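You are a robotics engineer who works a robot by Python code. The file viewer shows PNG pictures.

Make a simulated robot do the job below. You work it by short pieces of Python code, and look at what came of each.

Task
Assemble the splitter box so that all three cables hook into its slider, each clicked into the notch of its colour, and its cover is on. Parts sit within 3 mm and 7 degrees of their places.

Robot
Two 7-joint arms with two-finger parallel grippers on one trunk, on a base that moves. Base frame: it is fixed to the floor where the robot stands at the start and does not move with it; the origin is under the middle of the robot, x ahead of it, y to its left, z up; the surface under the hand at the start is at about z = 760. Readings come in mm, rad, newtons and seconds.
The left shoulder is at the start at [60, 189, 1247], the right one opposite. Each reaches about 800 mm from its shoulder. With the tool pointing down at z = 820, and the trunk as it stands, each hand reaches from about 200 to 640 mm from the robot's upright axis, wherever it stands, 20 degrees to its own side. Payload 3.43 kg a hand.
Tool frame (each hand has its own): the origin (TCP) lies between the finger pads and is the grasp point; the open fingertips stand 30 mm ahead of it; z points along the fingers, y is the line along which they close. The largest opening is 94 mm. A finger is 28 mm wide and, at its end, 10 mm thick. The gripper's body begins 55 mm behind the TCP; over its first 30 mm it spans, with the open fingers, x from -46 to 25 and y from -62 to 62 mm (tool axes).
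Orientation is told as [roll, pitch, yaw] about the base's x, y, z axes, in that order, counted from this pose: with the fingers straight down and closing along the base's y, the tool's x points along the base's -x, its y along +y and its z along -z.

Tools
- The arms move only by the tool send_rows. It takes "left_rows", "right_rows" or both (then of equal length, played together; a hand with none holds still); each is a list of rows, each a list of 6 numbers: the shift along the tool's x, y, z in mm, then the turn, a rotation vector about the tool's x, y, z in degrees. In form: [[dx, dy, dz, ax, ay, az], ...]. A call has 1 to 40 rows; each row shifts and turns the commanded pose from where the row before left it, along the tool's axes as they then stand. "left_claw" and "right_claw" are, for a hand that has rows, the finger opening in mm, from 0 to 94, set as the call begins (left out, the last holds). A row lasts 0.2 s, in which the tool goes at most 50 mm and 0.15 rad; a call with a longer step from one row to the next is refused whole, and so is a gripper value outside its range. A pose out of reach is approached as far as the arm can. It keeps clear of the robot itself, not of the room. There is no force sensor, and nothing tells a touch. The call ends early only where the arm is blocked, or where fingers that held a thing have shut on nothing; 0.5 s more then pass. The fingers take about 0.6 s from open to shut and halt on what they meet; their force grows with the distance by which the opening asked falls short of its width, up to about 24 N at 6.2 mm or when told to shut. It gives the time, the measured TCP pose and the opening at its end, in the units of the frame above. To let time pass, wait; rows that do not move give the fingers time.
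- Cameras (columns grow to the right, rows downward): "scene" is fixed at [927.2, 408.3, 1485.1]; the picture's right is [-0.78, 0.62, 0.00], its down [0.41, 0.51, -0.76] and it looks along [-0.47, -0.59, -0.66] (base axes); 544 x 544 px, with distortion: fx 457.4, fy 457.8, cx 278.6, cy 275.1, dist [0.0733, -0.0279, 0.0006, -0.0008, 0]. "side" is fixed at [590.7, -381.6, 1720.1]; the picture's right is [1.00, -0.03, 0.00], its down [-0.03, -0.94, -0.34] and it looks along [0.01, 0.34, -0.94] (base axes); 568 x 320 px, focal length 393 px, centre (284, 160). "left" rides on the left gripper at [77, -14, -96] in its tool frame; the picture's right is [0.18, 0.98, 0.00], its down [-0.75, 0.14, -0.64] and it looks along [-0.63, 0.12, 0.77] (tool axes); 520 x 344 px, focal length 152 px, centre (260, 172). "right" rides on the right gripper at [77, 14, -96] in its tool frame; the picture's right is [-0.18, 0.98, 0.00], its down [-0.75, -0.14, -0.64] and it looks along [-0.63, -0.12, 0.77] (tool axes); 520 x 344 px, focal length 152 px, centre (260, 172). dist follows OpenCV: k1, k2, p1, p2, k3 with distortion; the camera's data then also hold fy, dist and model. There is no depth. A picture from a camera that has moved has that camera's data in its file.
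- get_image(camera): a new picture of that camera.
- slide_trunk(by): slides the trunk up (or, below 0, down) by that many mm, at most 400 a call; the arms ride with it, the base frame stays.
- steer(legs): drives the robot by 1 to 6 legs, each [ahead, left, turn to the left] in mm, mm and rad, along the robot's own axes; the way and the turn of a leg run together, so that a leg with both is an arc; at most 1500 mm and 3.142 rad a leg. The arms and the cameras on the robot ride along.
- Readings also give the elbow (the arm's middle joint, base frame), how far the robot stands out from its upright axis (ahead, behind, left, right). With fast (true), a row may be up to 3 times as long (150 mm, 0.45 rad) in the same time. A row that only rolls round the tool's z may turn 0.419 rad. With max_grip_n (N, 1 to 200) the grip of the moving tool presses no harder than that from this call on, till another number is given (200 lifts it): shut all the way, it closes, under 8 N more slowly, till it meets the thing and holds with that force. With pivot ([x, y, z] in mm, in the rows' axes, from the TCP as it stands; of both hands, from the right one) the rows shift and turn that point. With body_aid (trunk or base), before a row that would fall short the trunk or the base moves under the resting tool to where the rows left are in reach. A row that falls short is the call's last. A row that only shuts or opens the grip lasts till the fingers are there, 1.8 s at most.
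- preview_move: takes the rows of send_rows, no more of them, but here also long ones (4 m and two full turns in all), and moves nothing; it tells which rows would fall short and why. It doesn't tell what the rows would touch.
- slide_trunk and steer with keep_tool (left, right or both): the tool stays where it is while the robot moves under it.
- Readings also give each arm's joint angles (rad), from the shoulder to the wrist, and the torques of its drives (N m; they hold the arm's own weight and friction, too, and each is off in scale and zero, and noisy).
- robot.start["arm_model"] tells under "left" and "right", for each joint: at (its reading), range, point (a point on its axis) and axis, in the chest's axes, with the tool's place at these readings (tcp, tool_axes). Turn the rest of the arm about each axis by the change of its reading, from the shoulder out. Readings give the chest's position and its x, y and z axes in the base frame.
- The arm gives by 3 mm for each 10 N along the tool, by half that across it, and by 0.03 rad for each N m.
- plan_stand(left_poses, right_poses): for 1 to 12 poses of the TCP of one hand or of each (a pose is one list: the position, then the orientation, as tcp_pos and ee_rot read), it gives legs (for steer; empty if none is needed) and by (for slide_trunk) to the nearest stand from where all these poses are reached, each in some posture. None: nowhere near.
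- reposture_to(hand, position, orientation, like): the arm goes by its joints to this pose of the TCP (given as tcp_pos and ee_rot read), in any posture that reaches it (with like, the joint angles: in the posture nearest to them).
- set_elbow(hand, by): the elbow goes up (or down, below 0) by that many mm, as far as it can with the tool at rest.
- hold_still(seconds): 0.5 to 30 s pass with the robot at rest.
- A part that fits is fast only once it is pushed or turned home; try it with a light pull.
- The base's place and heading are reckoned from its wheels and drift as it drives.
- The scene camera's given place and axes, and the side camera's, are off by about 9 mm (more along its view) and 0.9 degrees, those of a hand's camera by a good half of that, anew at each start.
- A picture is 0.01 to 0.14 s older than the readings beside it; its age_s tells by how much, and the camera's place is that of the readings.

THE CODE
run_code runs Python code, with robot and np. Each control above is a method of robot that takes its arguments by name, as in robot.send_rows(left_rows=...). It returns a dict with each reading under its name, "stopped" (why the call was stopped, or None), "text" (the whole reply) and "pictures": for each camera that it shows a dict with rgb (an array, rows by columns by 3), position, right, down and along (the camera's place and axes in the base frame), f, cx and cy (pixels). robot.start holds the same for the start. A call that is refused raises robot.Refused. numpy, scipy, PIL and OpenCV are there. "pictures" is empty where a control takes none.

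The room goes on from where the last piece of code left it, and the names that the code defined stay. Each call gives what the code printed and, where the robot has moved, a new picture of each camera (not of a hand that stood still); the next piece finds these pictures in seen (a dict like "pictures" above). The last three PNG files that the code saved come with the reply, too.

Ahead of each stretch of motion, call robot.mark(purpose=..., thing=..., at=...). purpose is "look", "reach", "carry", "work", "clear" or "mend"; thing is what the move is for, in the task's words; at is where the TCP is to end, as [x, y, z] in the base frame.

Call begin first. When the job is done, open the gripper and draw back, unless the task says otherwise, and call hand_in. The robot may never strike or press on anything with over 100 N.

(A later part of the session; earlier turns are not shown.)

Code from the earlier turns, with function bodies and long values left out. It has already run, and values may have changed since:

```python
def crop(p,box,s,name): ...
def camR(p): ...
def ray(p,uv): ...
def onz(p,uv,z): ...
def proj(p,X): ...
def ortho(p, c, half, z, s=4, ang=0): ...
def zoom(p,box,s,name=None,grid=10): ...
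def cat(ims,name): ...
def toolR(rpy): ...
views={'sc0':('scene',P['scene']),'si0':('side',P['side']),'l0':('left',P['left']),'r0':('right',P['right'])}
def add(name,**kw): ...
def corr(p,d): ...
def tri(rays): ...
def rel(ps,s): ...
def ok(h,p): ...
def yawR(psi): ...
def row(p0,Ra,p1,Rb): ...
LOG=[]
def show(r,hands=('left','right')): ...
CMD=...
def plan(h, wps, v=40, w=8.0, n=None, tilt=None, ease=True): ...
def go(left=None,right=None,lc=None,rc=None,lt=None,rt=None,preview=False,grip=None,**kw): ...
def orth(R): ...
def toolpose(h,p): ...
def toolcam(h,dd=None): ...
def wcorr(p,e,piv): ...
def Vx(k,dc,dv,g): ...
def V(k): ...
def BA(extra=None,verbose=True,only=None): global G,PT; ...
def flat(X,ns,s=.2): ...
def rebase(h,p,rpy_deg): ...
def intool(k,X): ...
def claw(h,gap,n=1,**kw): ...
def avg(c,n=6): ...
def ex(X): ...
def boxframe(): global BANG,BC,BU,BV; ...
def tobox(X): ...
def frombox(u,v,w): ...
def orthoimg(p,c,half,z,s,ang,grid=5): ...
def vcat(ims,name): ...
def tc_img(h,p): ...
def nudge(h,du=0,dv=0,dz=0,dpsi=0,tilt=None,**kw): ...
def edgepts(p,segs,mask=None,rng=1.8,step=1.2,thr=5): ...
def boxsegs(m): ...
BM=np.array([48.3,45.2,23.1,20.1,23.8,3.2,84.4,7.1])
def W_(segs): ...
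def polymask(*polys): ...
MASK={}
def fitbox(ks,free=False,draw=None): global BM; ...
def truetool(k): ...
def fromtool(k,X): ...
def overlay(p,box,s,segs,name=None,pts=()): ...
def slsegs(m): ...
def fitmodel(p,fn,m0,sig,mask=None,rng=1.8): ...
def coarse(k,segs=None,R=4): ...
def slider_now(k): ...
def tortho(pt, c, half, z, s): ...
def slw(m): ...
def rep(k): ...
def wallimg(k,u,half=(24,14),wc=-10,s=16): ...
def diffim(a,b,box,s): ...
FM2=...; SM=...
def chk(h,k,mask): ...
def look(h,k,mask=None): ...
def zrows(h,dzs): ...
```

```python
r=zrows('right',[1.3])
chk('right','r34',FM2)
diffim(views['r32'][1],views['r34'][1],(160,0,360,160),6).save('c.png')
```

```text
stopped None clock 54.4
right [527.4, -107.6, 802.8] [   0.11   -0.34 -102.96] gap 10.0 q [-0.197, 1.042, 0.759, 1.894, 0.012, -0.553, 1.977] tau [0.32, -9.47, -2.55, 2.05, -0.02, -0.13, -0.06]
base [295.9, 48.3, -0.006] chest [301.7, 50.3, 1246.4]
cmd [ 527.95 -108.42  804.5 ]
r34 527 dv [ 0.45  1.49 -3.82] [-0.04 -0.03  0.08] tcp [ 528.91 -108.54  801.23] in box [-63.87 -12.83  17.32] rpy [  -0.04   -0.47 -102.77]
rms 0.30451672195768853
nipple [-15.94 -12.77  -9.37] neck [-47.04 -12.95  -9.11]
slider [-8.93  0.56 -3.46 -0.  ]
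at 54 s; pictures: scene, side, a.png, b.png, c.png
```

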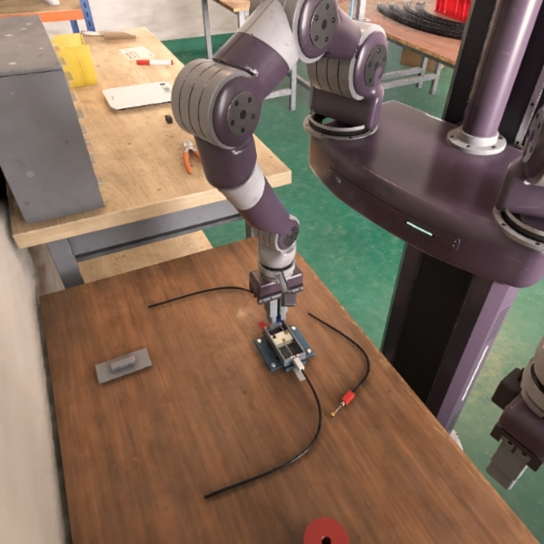

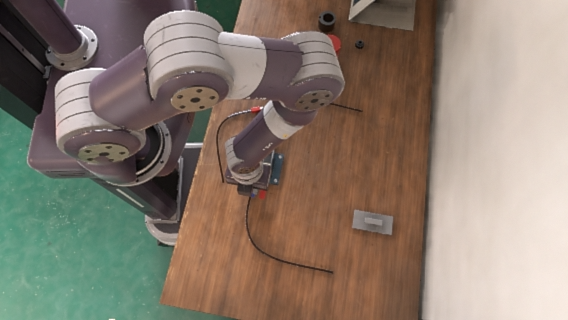

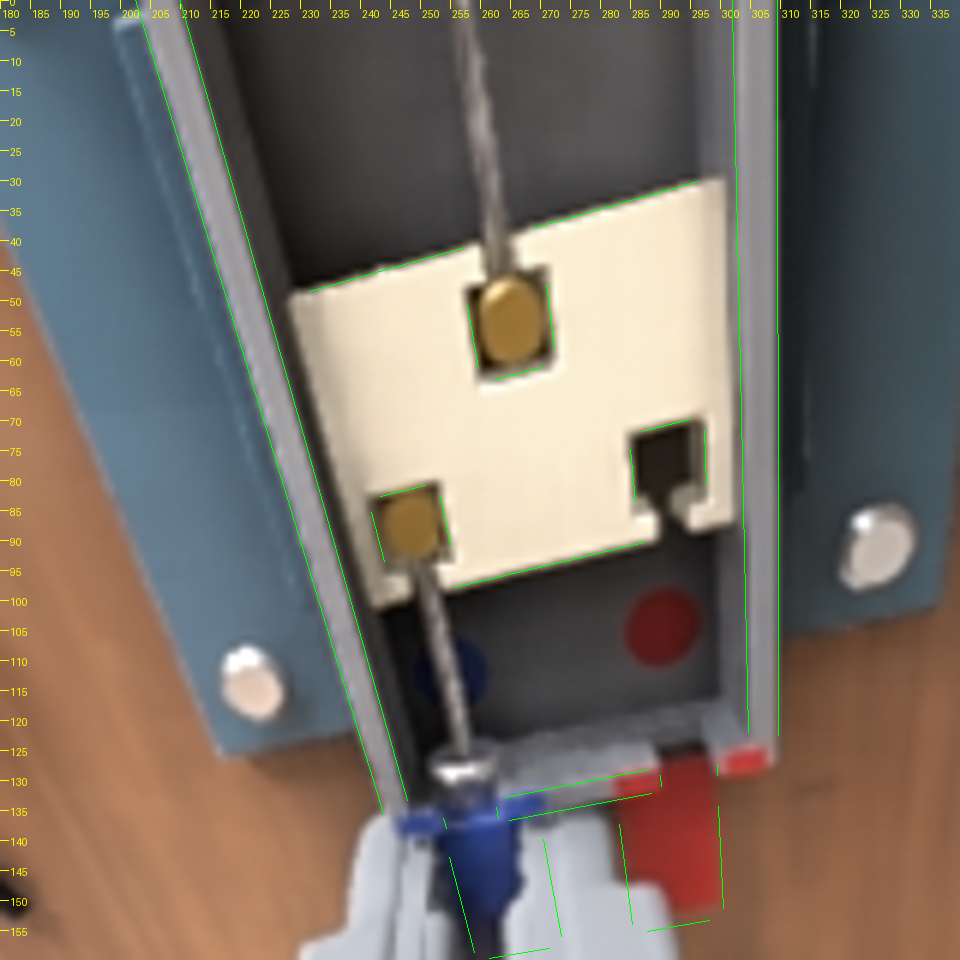

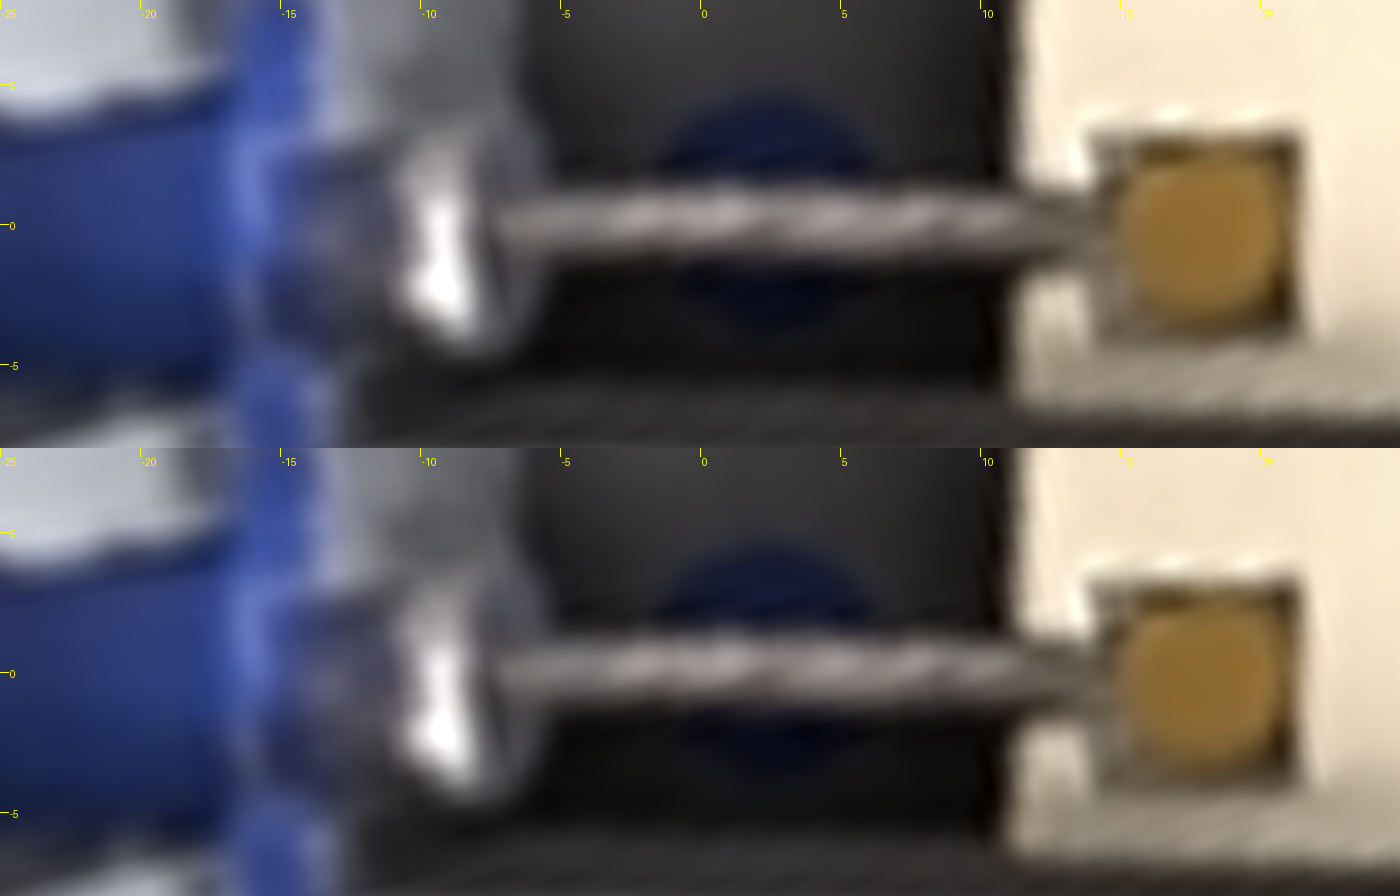

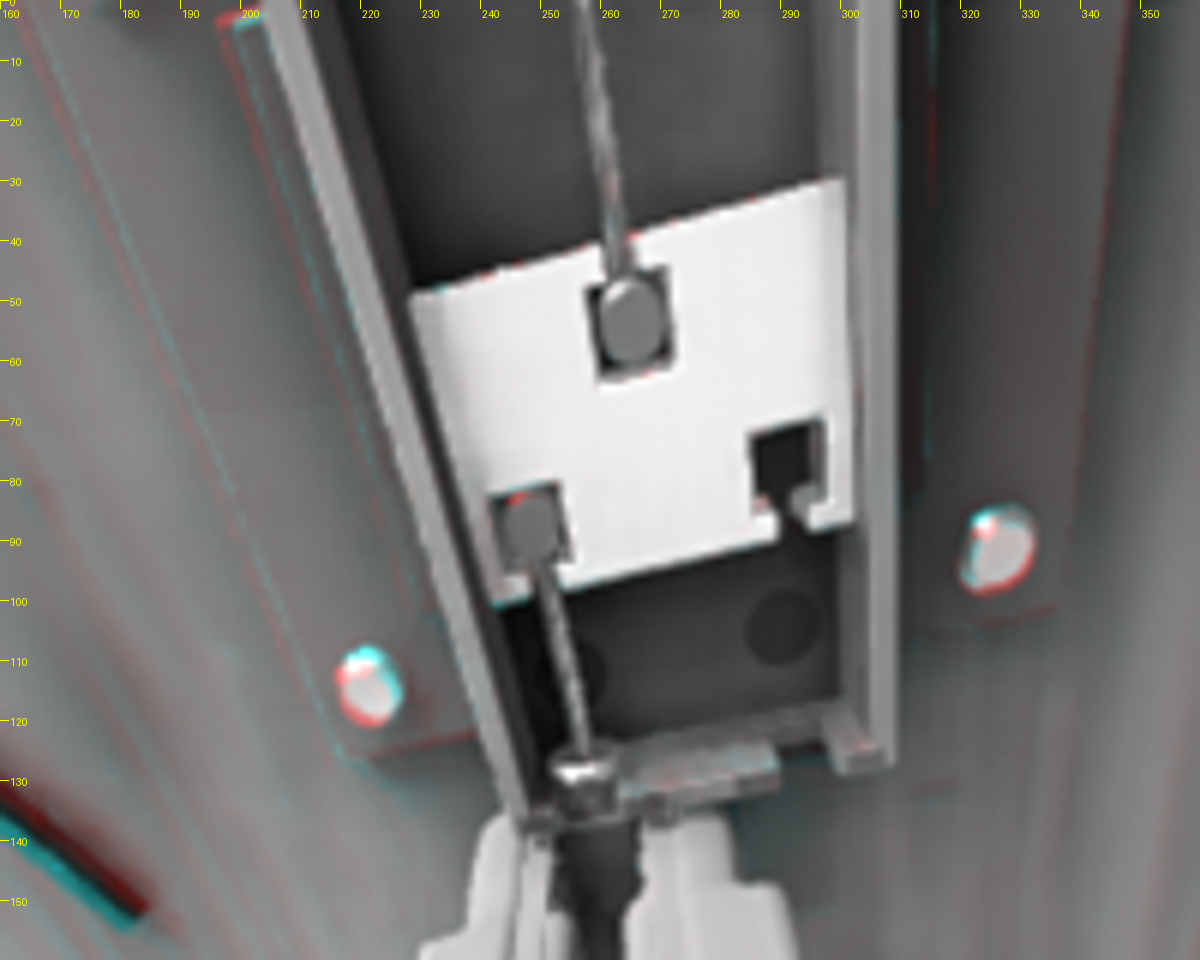

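```python
a=onz(V('r5'),(491.3,53),766); b=onz(V('r5'),(484.3,85.6),766); hd=np.arctan2(*(b-a)[1::-1]); print(a,b,np.degrees(hd))
hd=np.radians(10.5) if abs(np.degrees(hd)-10)>4 else hd
GR=(PT['nr']+b)/2-48.2*np.array([np.cos(hd),np.sin(hd),0]); print(GR)
r=zrows('right',[-1.7,-1.7])
robot.mark(purpose='clear',thing='blue cable',at=[529,-108.5,840])
r=claw('right',26); views['r35']=('right',avg('right'))
rebase('right',[528.5,-108.5,801.0],[0.1,-0.25,-102.85]); rebase('left',[559.3,371.6,986.2],[-0.04,-0.08,-90.1])
robot.mark(purpose='reach',thing='red cable',at=[float(GR[0]),float(GR[1]),793])
r=go(right=[(528.5,-108.5,845,-102.85),(690,-340,900,-60)],left=[(550,180,900,-150),(GR[0],GR[1],817,np.degrees(hd)-180)],rt=[0,0,0],lt=[0,0,0],lc=24)
views['l3']=('left',avg('left')); pt=tc_img('left',views['l3'][1]); zt=truetool('l3')[0][2]-760.2; print(zt)
vcat([tortho(pt,(20,0),(40,12),z,20) for z in(zt-11,zt-6)],'b.png')
zoom(pt,(0,0,330,200),5,'a.png',10)
```

```text
[558.67 117.93 766.  ] [583.21 122.95 766.  ] 11.551429750335341
[535.79 113.52 766.5 ]
stopped None clock 55.1
right [527.7, -108.4, 800.6] [   0.06   -0.29 -102.79] gap 10.0 q [-0.195, 1.052, 0.759, 1.883, 0.01, -0.555, 1.977] tau [0.28, -9.44, -2.54, 1.6, 0.08, -0.05, -0.01]
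base [296.0, 48.3, -0.006] chest [301.7, 50.2, 1246.4]
cmd [ 527.95 -108.42  801.1 ]
stopped None clock 55.6
right [527.3, -108.9, 800.0] [   0.17    0.11 -102.9 ] gap 26.1 q [-0.187, 1.054, 0.763, 1.881, 0.0, -0.562, 1.977] tau [0.03, -9.47, -2.74, 1.39, -0.02, -0.12, -0.01]
base [295.9, 48.3, -0.006] chest [301.6, 49.9, 1246.4]
 cmd [ 527.95 -108.42  801.1 ] -103.0 from cam [ 528.03 -109.85  801.46] [   0.28    0.05 -102.91] log 37
stopped None clock 60.0
left [537.1, 113.2, 817.7] [   0.      0.   -168.34] gap 23.9 q [-0.602, 0.853, 0.908, 1.707, -0.003, -0.326, -2.328] tau [0.59, -11.33, -6.09, -1.51, -0.24, 0.33, -0.39]
right [688.5, -339.7, 899.9] [  0.46   0.23 -59.99] gap 26.1 q [0.545, 1.082, 0.024, 1.841, 0.049, 0.192, 0.45] tau [-0.22, -13.2, -6.11, -2.31, 0.05, -0.03, -0.04]
base [295.9, 48.3, -0.006] chest [300.8, 48.8, 1249.4]
 cmd [535.79 113.52 817.  ] -168.44857024966467 from cam [537.5  114.83 816.93] [   0.09   -0.15 -168.34] log 38
 cmd [ 690. -340.  900.] -60.0 from cam [ 689.87 -340.39  900.6 ] [  0.45   0.21 -59.99] log 38
56.72949827571506
at 60 s; pictures: scene, right, left, side, b.png, a.png
```

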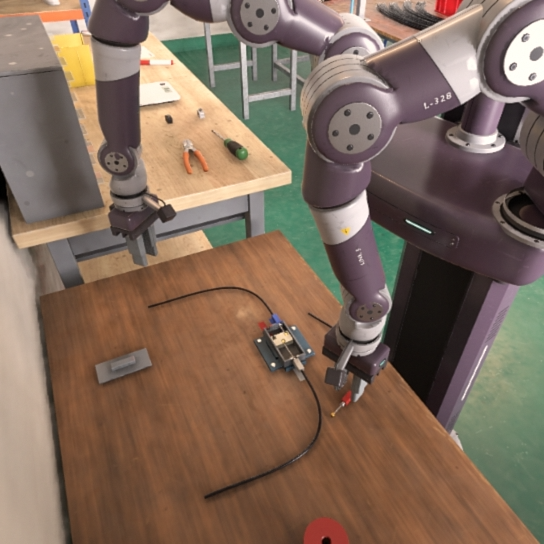

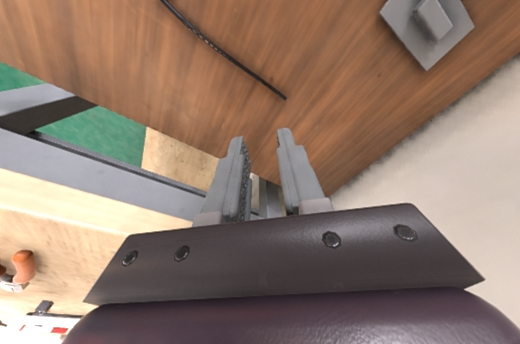

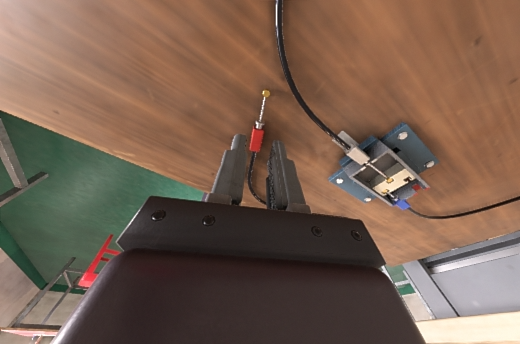

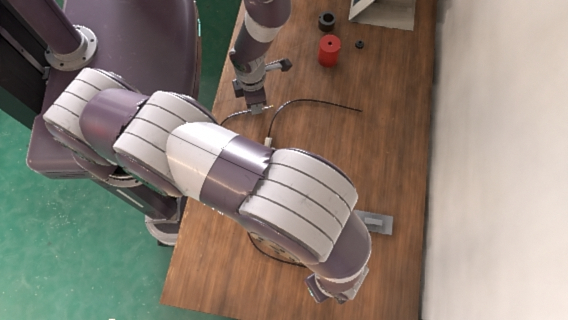

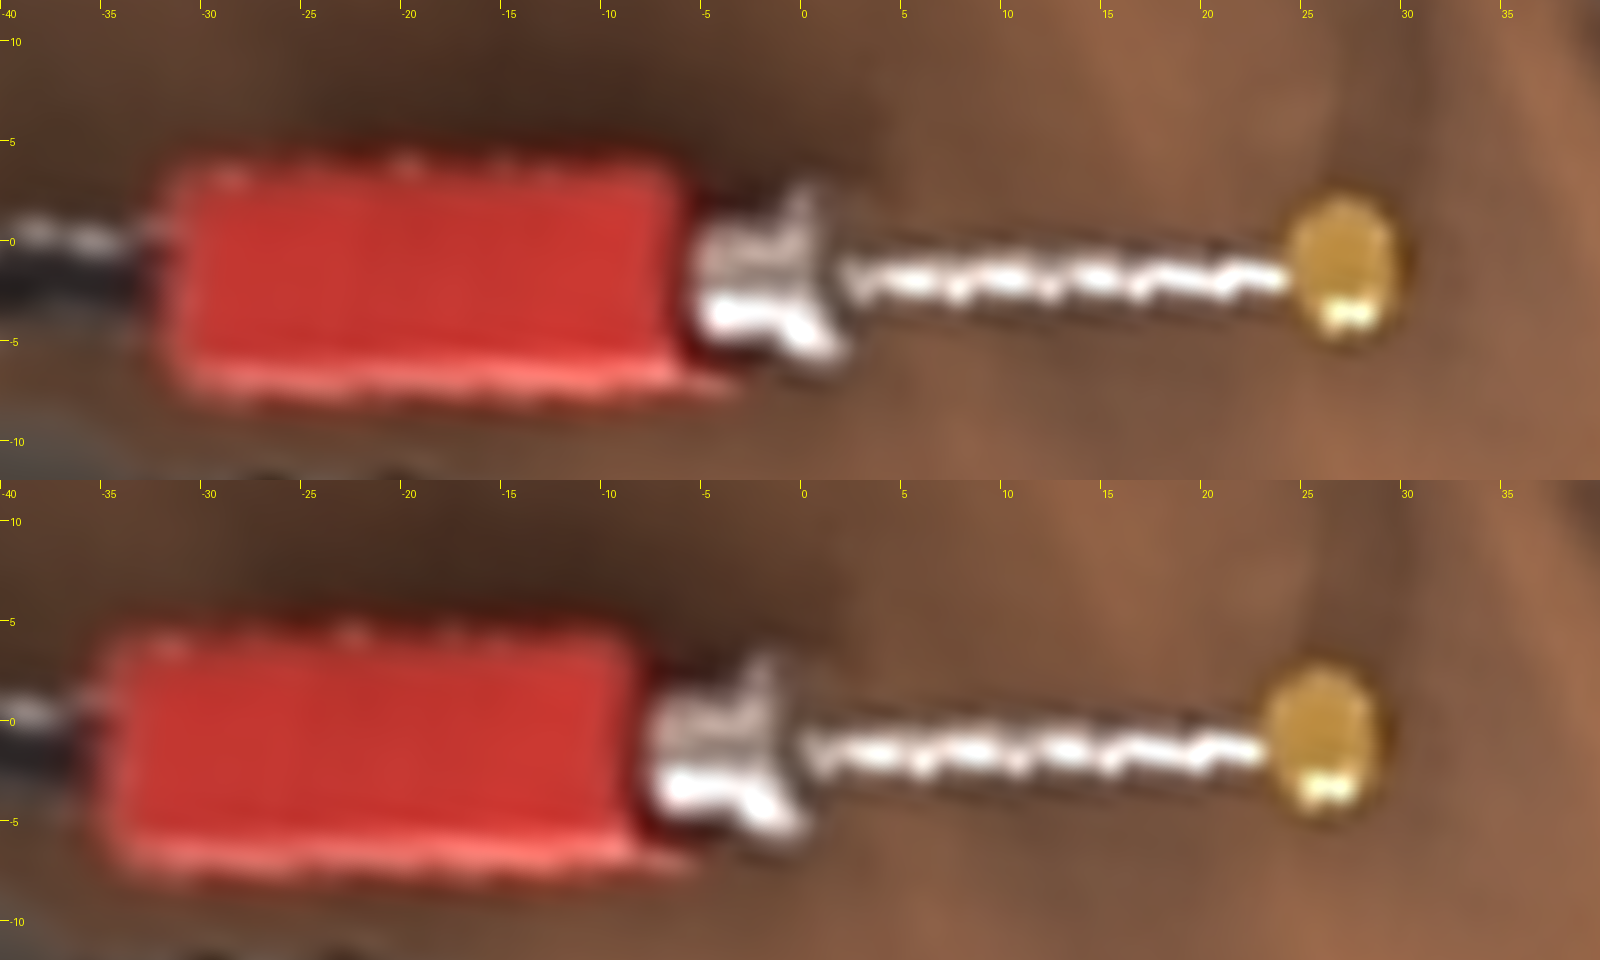

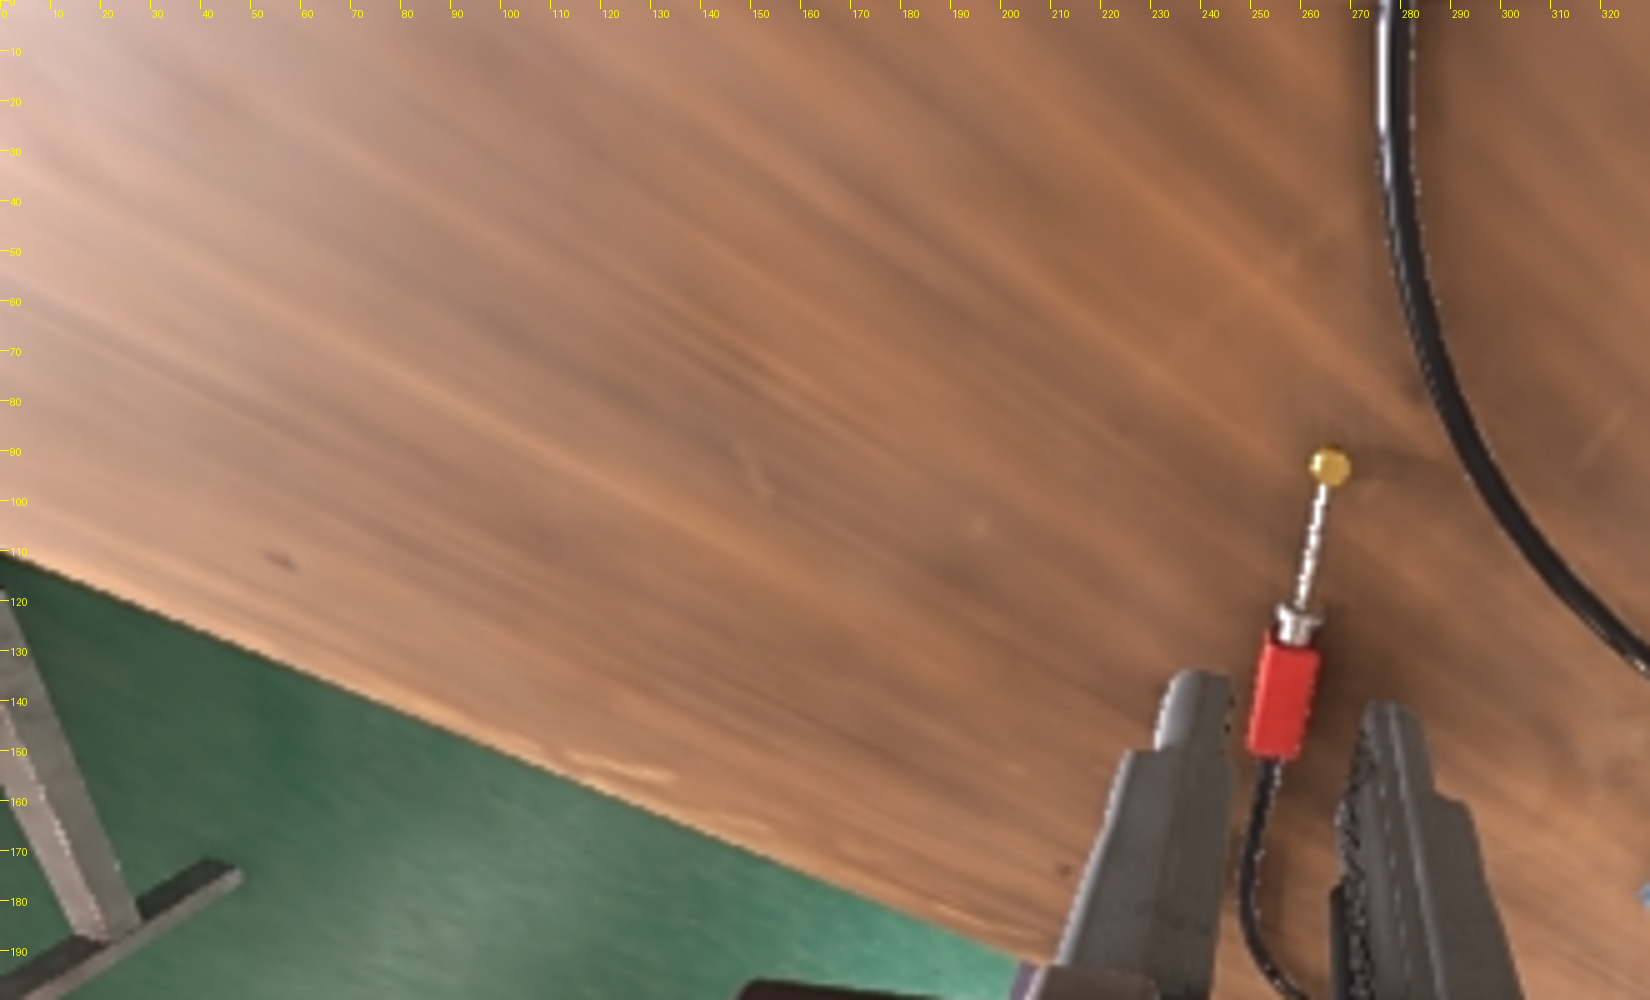

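```python
zoom(views['l3'][1],(320,115,450,225),9,'a.png',10)
t,Rt=truetool('l3'); T=t+Rt@np.array([-1.9,-1.85,0])
rebase('left',[t[0],t[1],817.2],[0.04,-0.08,-168.35])
r=go(left=[(T[0],T[1],792.8,-169.2)],lt=[0,0,0],v=12)
views['l4']=('left',avg('left')); pt=tc_img('left',views['l4'][1])
vcat([tortho(pt,(20,0),(40,14),z,20) for z in(21.5,)],'b.png')
zoom(seen['right'],(370,0,485,80),10,'c.png')
views['r36']=('right',avg('right'))
```

```text
stopped None clock 61.3
left [534.1, 114.7, 791.3] [  -0.34    0.23 -169.08] gap 23.9 q [-0.614, 0.946, 0.916, 1.627, 0.016, -0.349, -2.347] tau [1.33, -11.81, -5.99, -1.59, -0.38, 0.35, -0.41]
base [296.0, 48.3, -0.006] chest [300.6, 48.4, 1249.4]
 cmd [535.26 116.26 792.8 ] -169.2 from cam [534.32 114.98 792.94] [  -0.25    0.22 -169.11] log 39
at 61 s; pictures: scene, left, side, a.png, b.png, c.png
```

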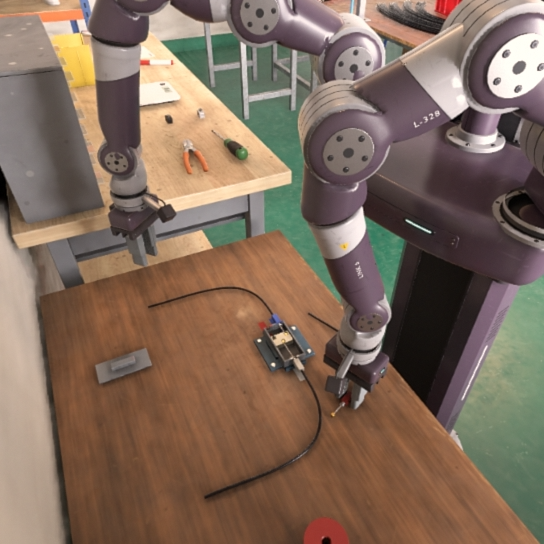

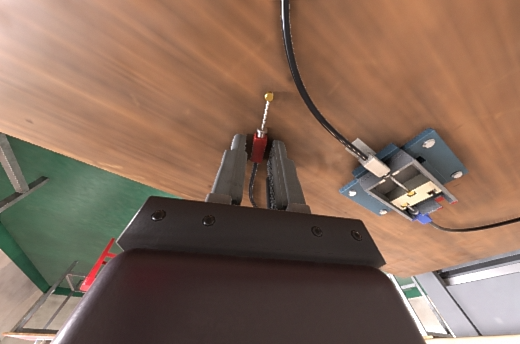

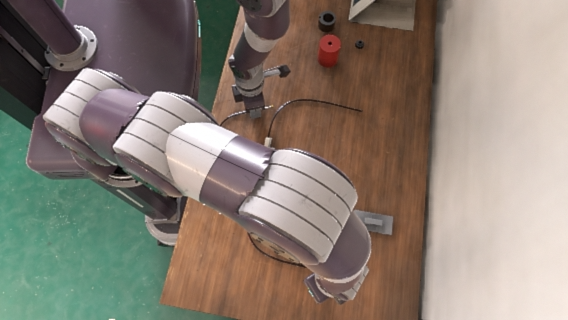

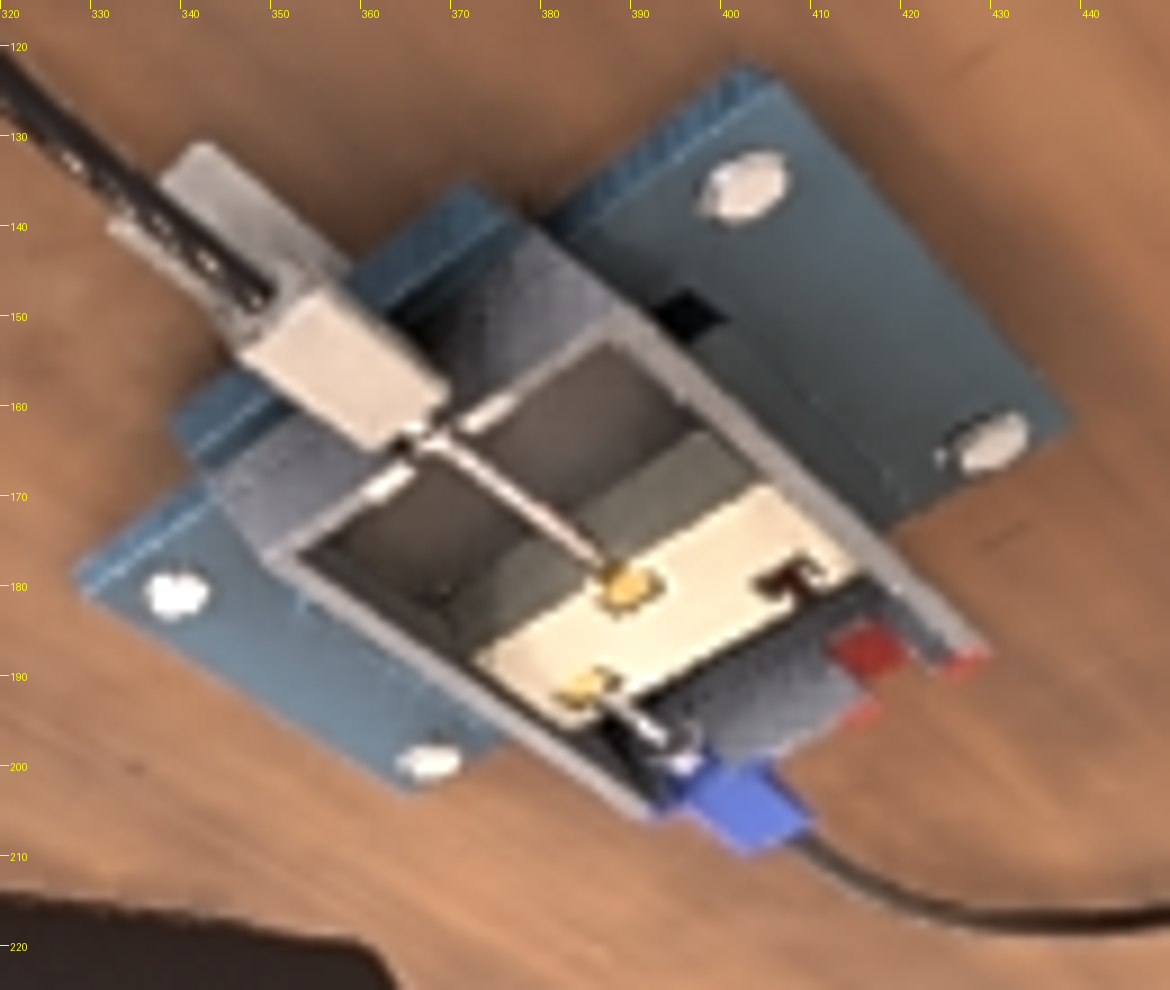

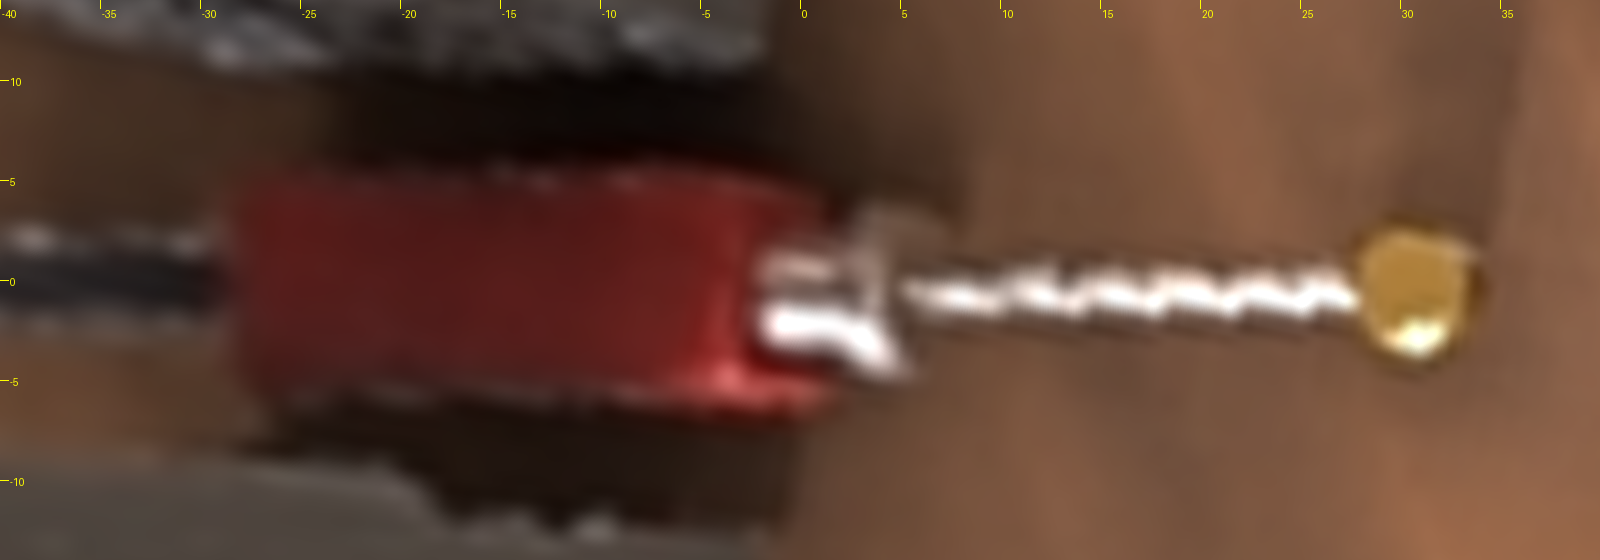

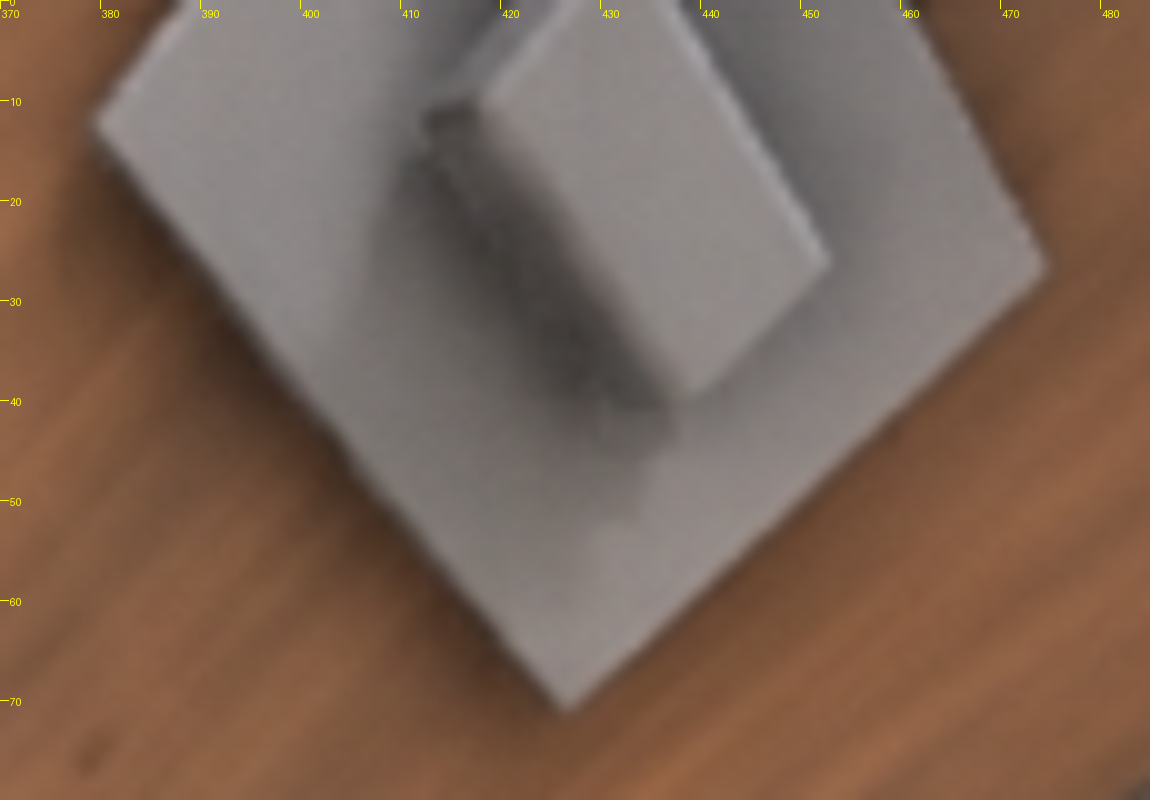

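```python
r=claw('left',0); views['l5']=('left',avg('left'))
if 6<r['left_finger_gap']<13:
    rebase('left',[534.4,115.2,792.4],[-0.15,0.12,-169.1])
    T=frombox(-66,13,37); robot.mark(purpose='carry',thing='red cable',at=[float(T[0]),float(T[1]),802])
    r=go(left=[(541,119,850,-168),(590,125,1045,-152),(620,-65,1045,-102.1),(572,-112,885,-102.1),(*T,-102.1)],lt=[0,0,0],v=35)
    FM3=polymask([(231,150),(238,149),(241,133),(253,133),(254,126),(268,126),(268,138),(277,139),(280,157),(287,160),(300,215),(205,205)],[(262,90),(275,90),(267,128),(256,128)])
    look('left','l6',FM3)
    s=fitmodel(V('l6'),slw,SM,np.array([2,1,.7,.03,.01,.01,.01,.01,.01]),FM3,rng=2.5); print(s)
    overlay(V('l6'),(190,0,320,170),7,W_(boxsegs(BM))+slw(s),'a.png')
    vcat([tortho(tc_img('left',views[k][1]),(30,0),(26,8),z,28) for k,z in(('l5',22.8),('l6',22.8))],'b.png')
```

```text
stopped None clock 61.8
left [534.2, 114.5, 791.3] [  -0.34    0.11 -169.08] gap 10.2 q [-0.616, 0.946, 0.915, 1.625, 0.016, -0.346, -2.346] tau [1.12, -12.02, -5.52, -1.18, -0.31, 0.3, -0.42]
base [296.0, 48.3, -0.006] chest [300.8, 48.5, 1249.4]
 cmd [535.26 116.26 792.8 ] -169.2 from cam [534.4  114.78 792.91] [  -0.32    0.16 -169.1 ] log 40
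stopped None clock 67.0
left [553.1, -118.6, 818.6] [   0.      0.17 -102.16] gap 10.2 q [-1.072, 1.293, 0.145, 1.501, -0.016, 0.202, -0.695] tau [1.59, -16.19, -9.13, -4.1, -0.33, 0.23, -0.48]
base [296.0, 48.3, -0.006] chest [299.8, 45.8, 1252.3]
 cmd [ 553.73 -116.03  820.9 ] -102.1 from cam [ 553.74 -118.8   820.08] [   0.05    0.32 -102.39] log 41
l6 420 dv [ 0.08  0.07 -1.34] [-0.07  0.04  0.27] tcp [ 554.12 -118.87  818.84] in box [-68.69  13.98  34.93] rpy [   0.02    0.25 -102.12]
rms 0.35508104087101083
[-9.01  0.53 -2.86 -0.   19.6  13.14  6.94  3.54  3.46]
at 67 s; pictures: scene, left, side, a.png, b.png
```

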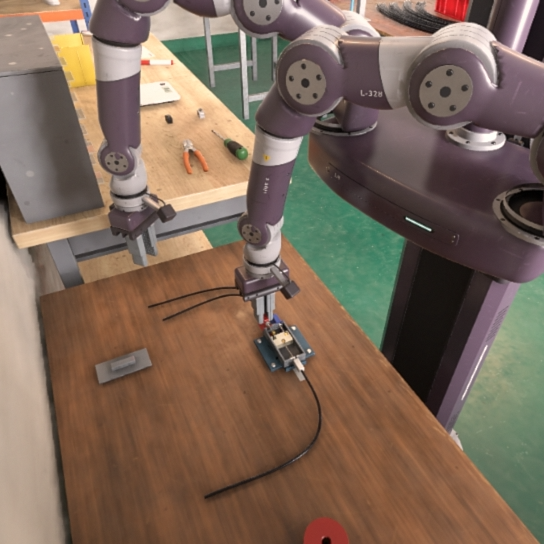

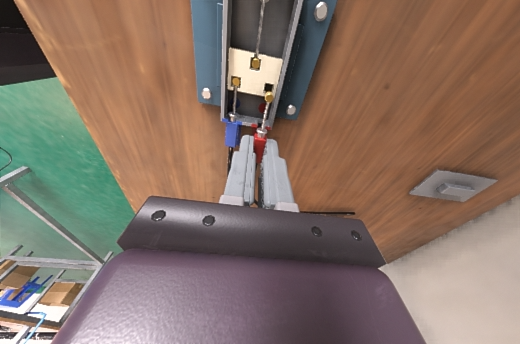

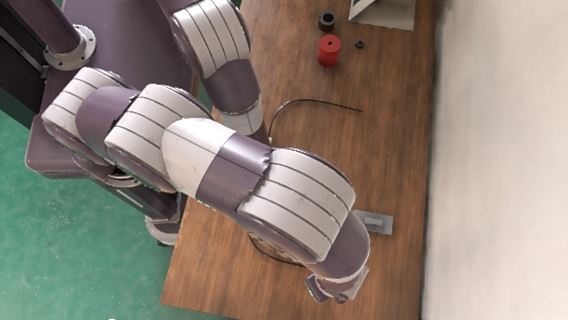

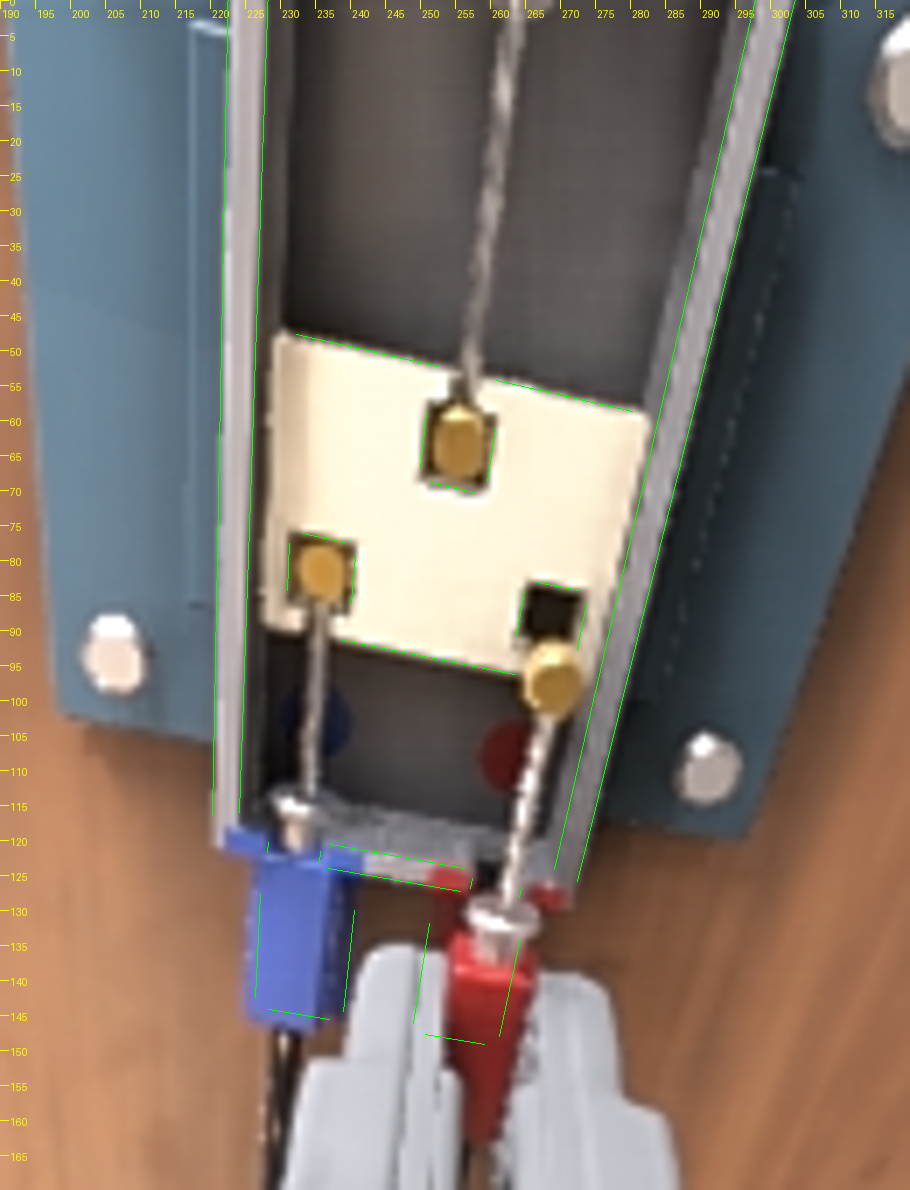

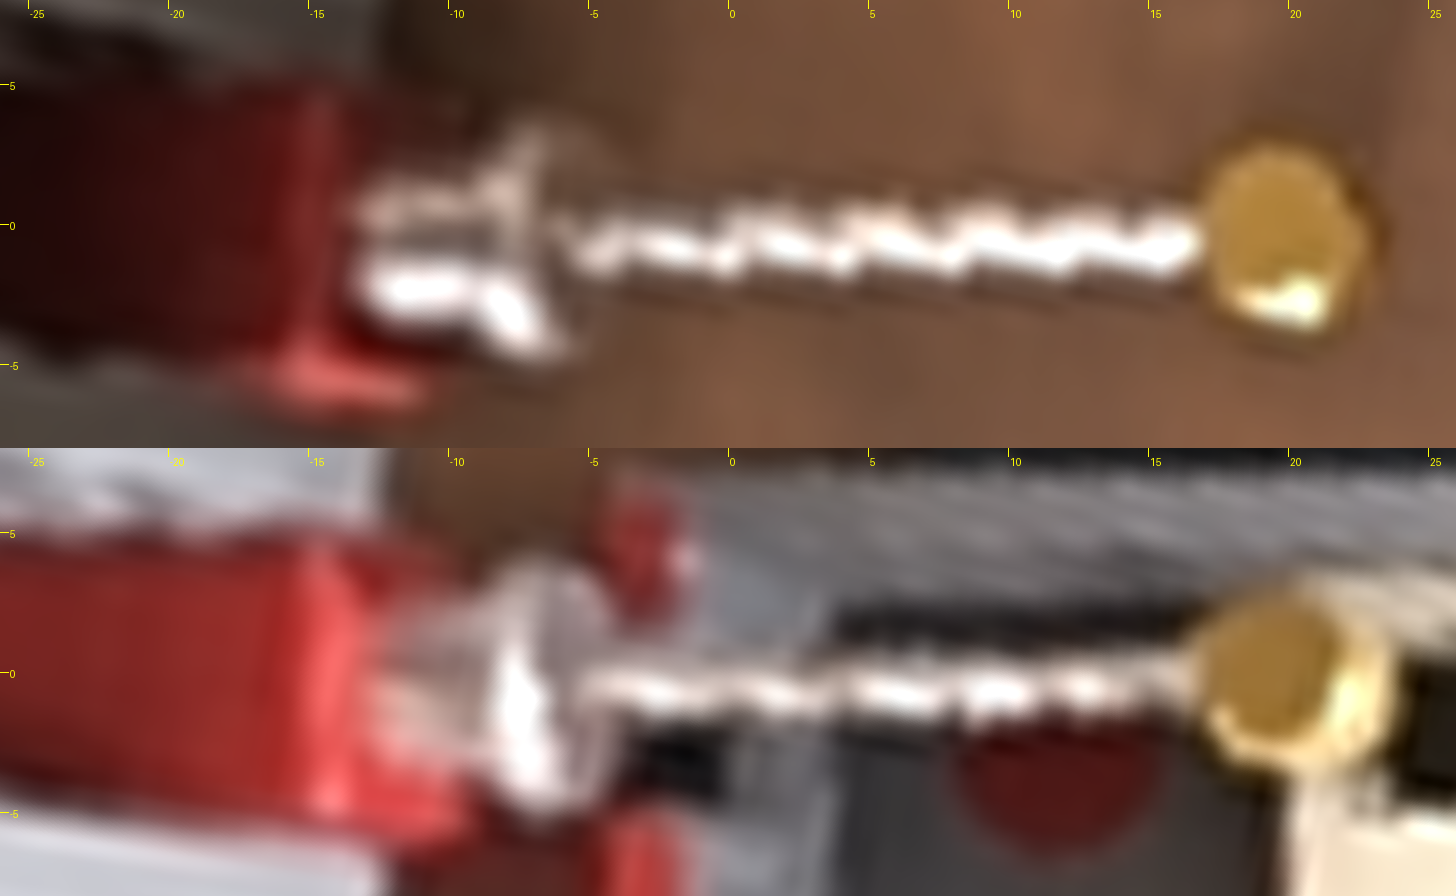

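```python
NIP=np.array([49.6,-0.1,26.3]); NECK=np.array([18.6,0,26.3]); rep('l6')
r=nudge('left',3.1,-0.95,-2.7,-0.6,v=2.2,ease=False)
chk('left','l7',FM3)
```

```text
nipple [-18.98  13.92   8.85] neck [-49.98  14.     8.71]
stopped None clock 67.6
left [552.7, -112.3, 817.6] [   0.06    0.23 -102.67] gap 10.2 q [-1.066, 1.292, 0.152, 1.51, -0.012, 0.188, -0.71] tau [0.97, -16.48, -9.21, -4.35, -0.35, 0.43, -0.48]
base [295.9, 48.3, -0.006] chest [299.9, 45.8, 1252.3]
 cmd [ 553.45 -112.8   818.2 ] -102.69999999999999 from cam [ 552.7  -114.57  818.05] [  -0.04    0.18 -102.8 ] log 42
l7 419 dv [ 0.88 -0.4  -0.87] [-0.05  0.01  0.21] tcp [ 553.85 -115.08  817.24] in box [-65.04  12.92  33.34] rpy [  -0.03    0.14 -102.59]
rms 0.3430270983017807
nipple [-15.38  13.25   7.16] neck [-46.38  13.07   7.08]
slider [-8.75  0.56 -2.02 -0.02]
at 68 s; pictures: scene, left, side, a.png, b.png
```

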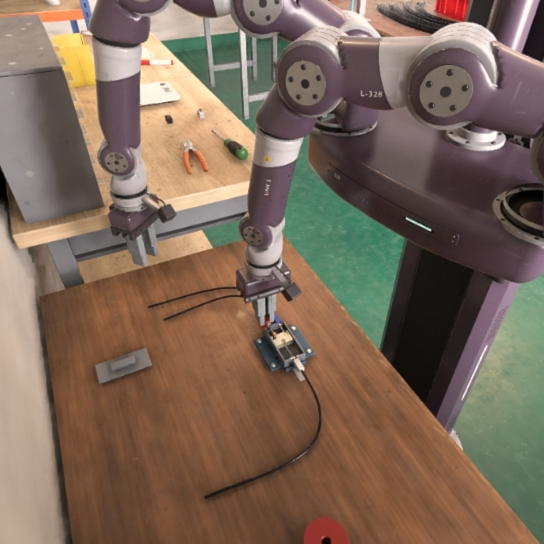

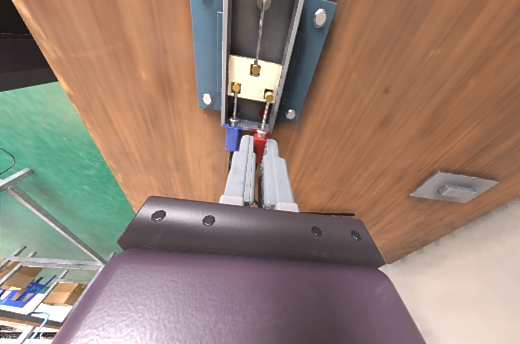

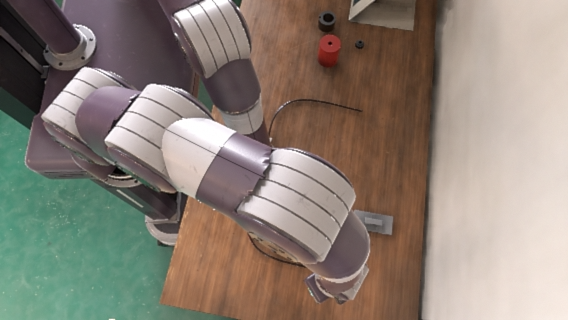

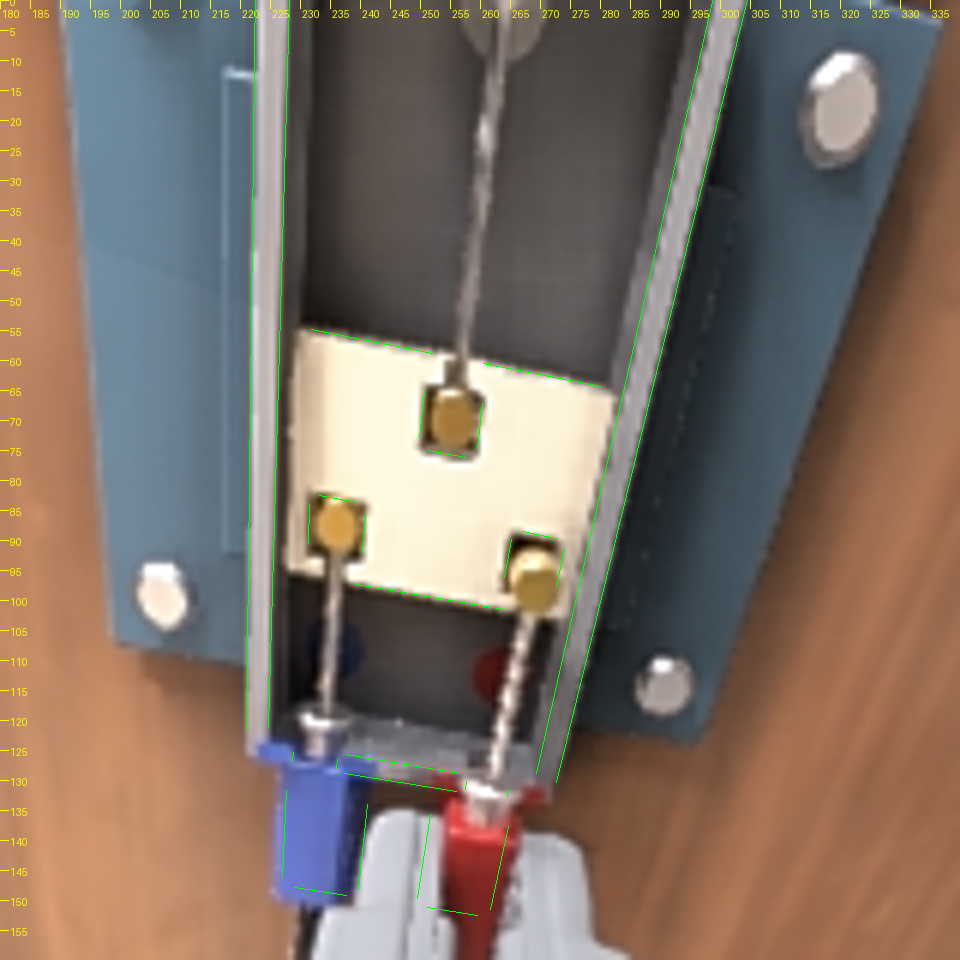

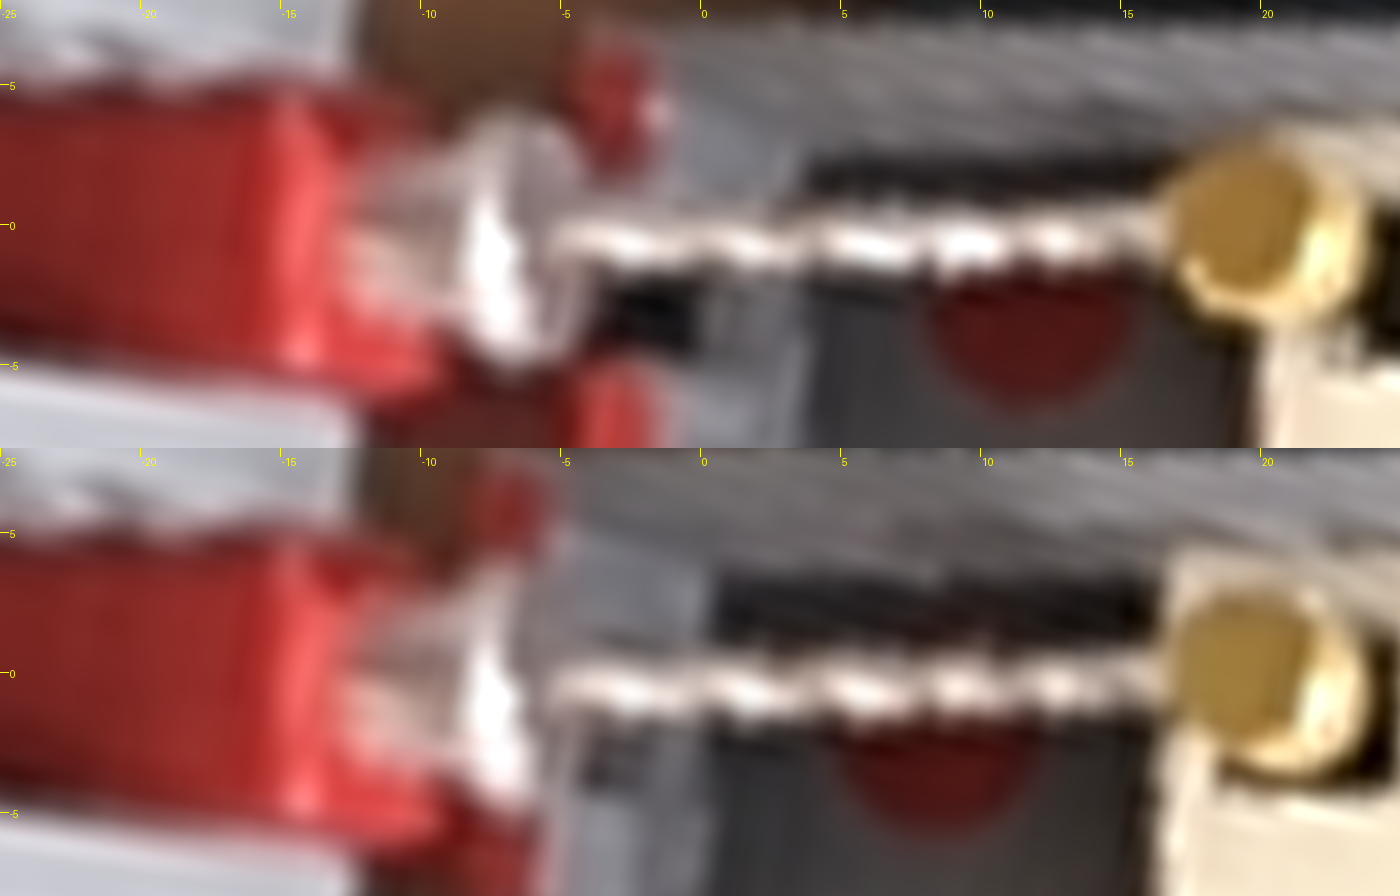

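```python
r=nudge('left',-0.3,0,-5.7,-0.15,v=2.2,ease=False)
chk('left','l8',FM3)
```

```text
stopped None clock 69.4
left [552.5, -113.6, 810.7] [   0.06    0.23 -102.79] gap 10.2 q [-1.066, 1.307, 0.154, 1.497, -0.009, 0.183, -0.714] tau [1.55, -15.77, -8.54, -3.02, -0.39, 0.59, -0.44]
base [296.0, 48.3, -0.006] chest [299.9, 45.6, 1252.3]
 cmd [ 553.39 -113.09  812.5 ] -102.85 from cam [ 553.08 -114.82  811.26] [   0.03    0.11 -102.65] log 43
l8 462 dv [ 0.36 -0.35 -0.04] [ 0.03 -0.01 -0.  ] tcp [ 553.45 -115.12  811.17] in box [-65.17  12.53  27.27] rpy [   0.03    0.14 -102.65]
rms 0.3680289437628904
nipple [-15.5   12.94   1.09] neck [-46.5   12.73   1.02]
slider [-8.56  0.53 -1.51 -0.01]
at 69 s; pictures: scene, left, side, a.png, b.png
```

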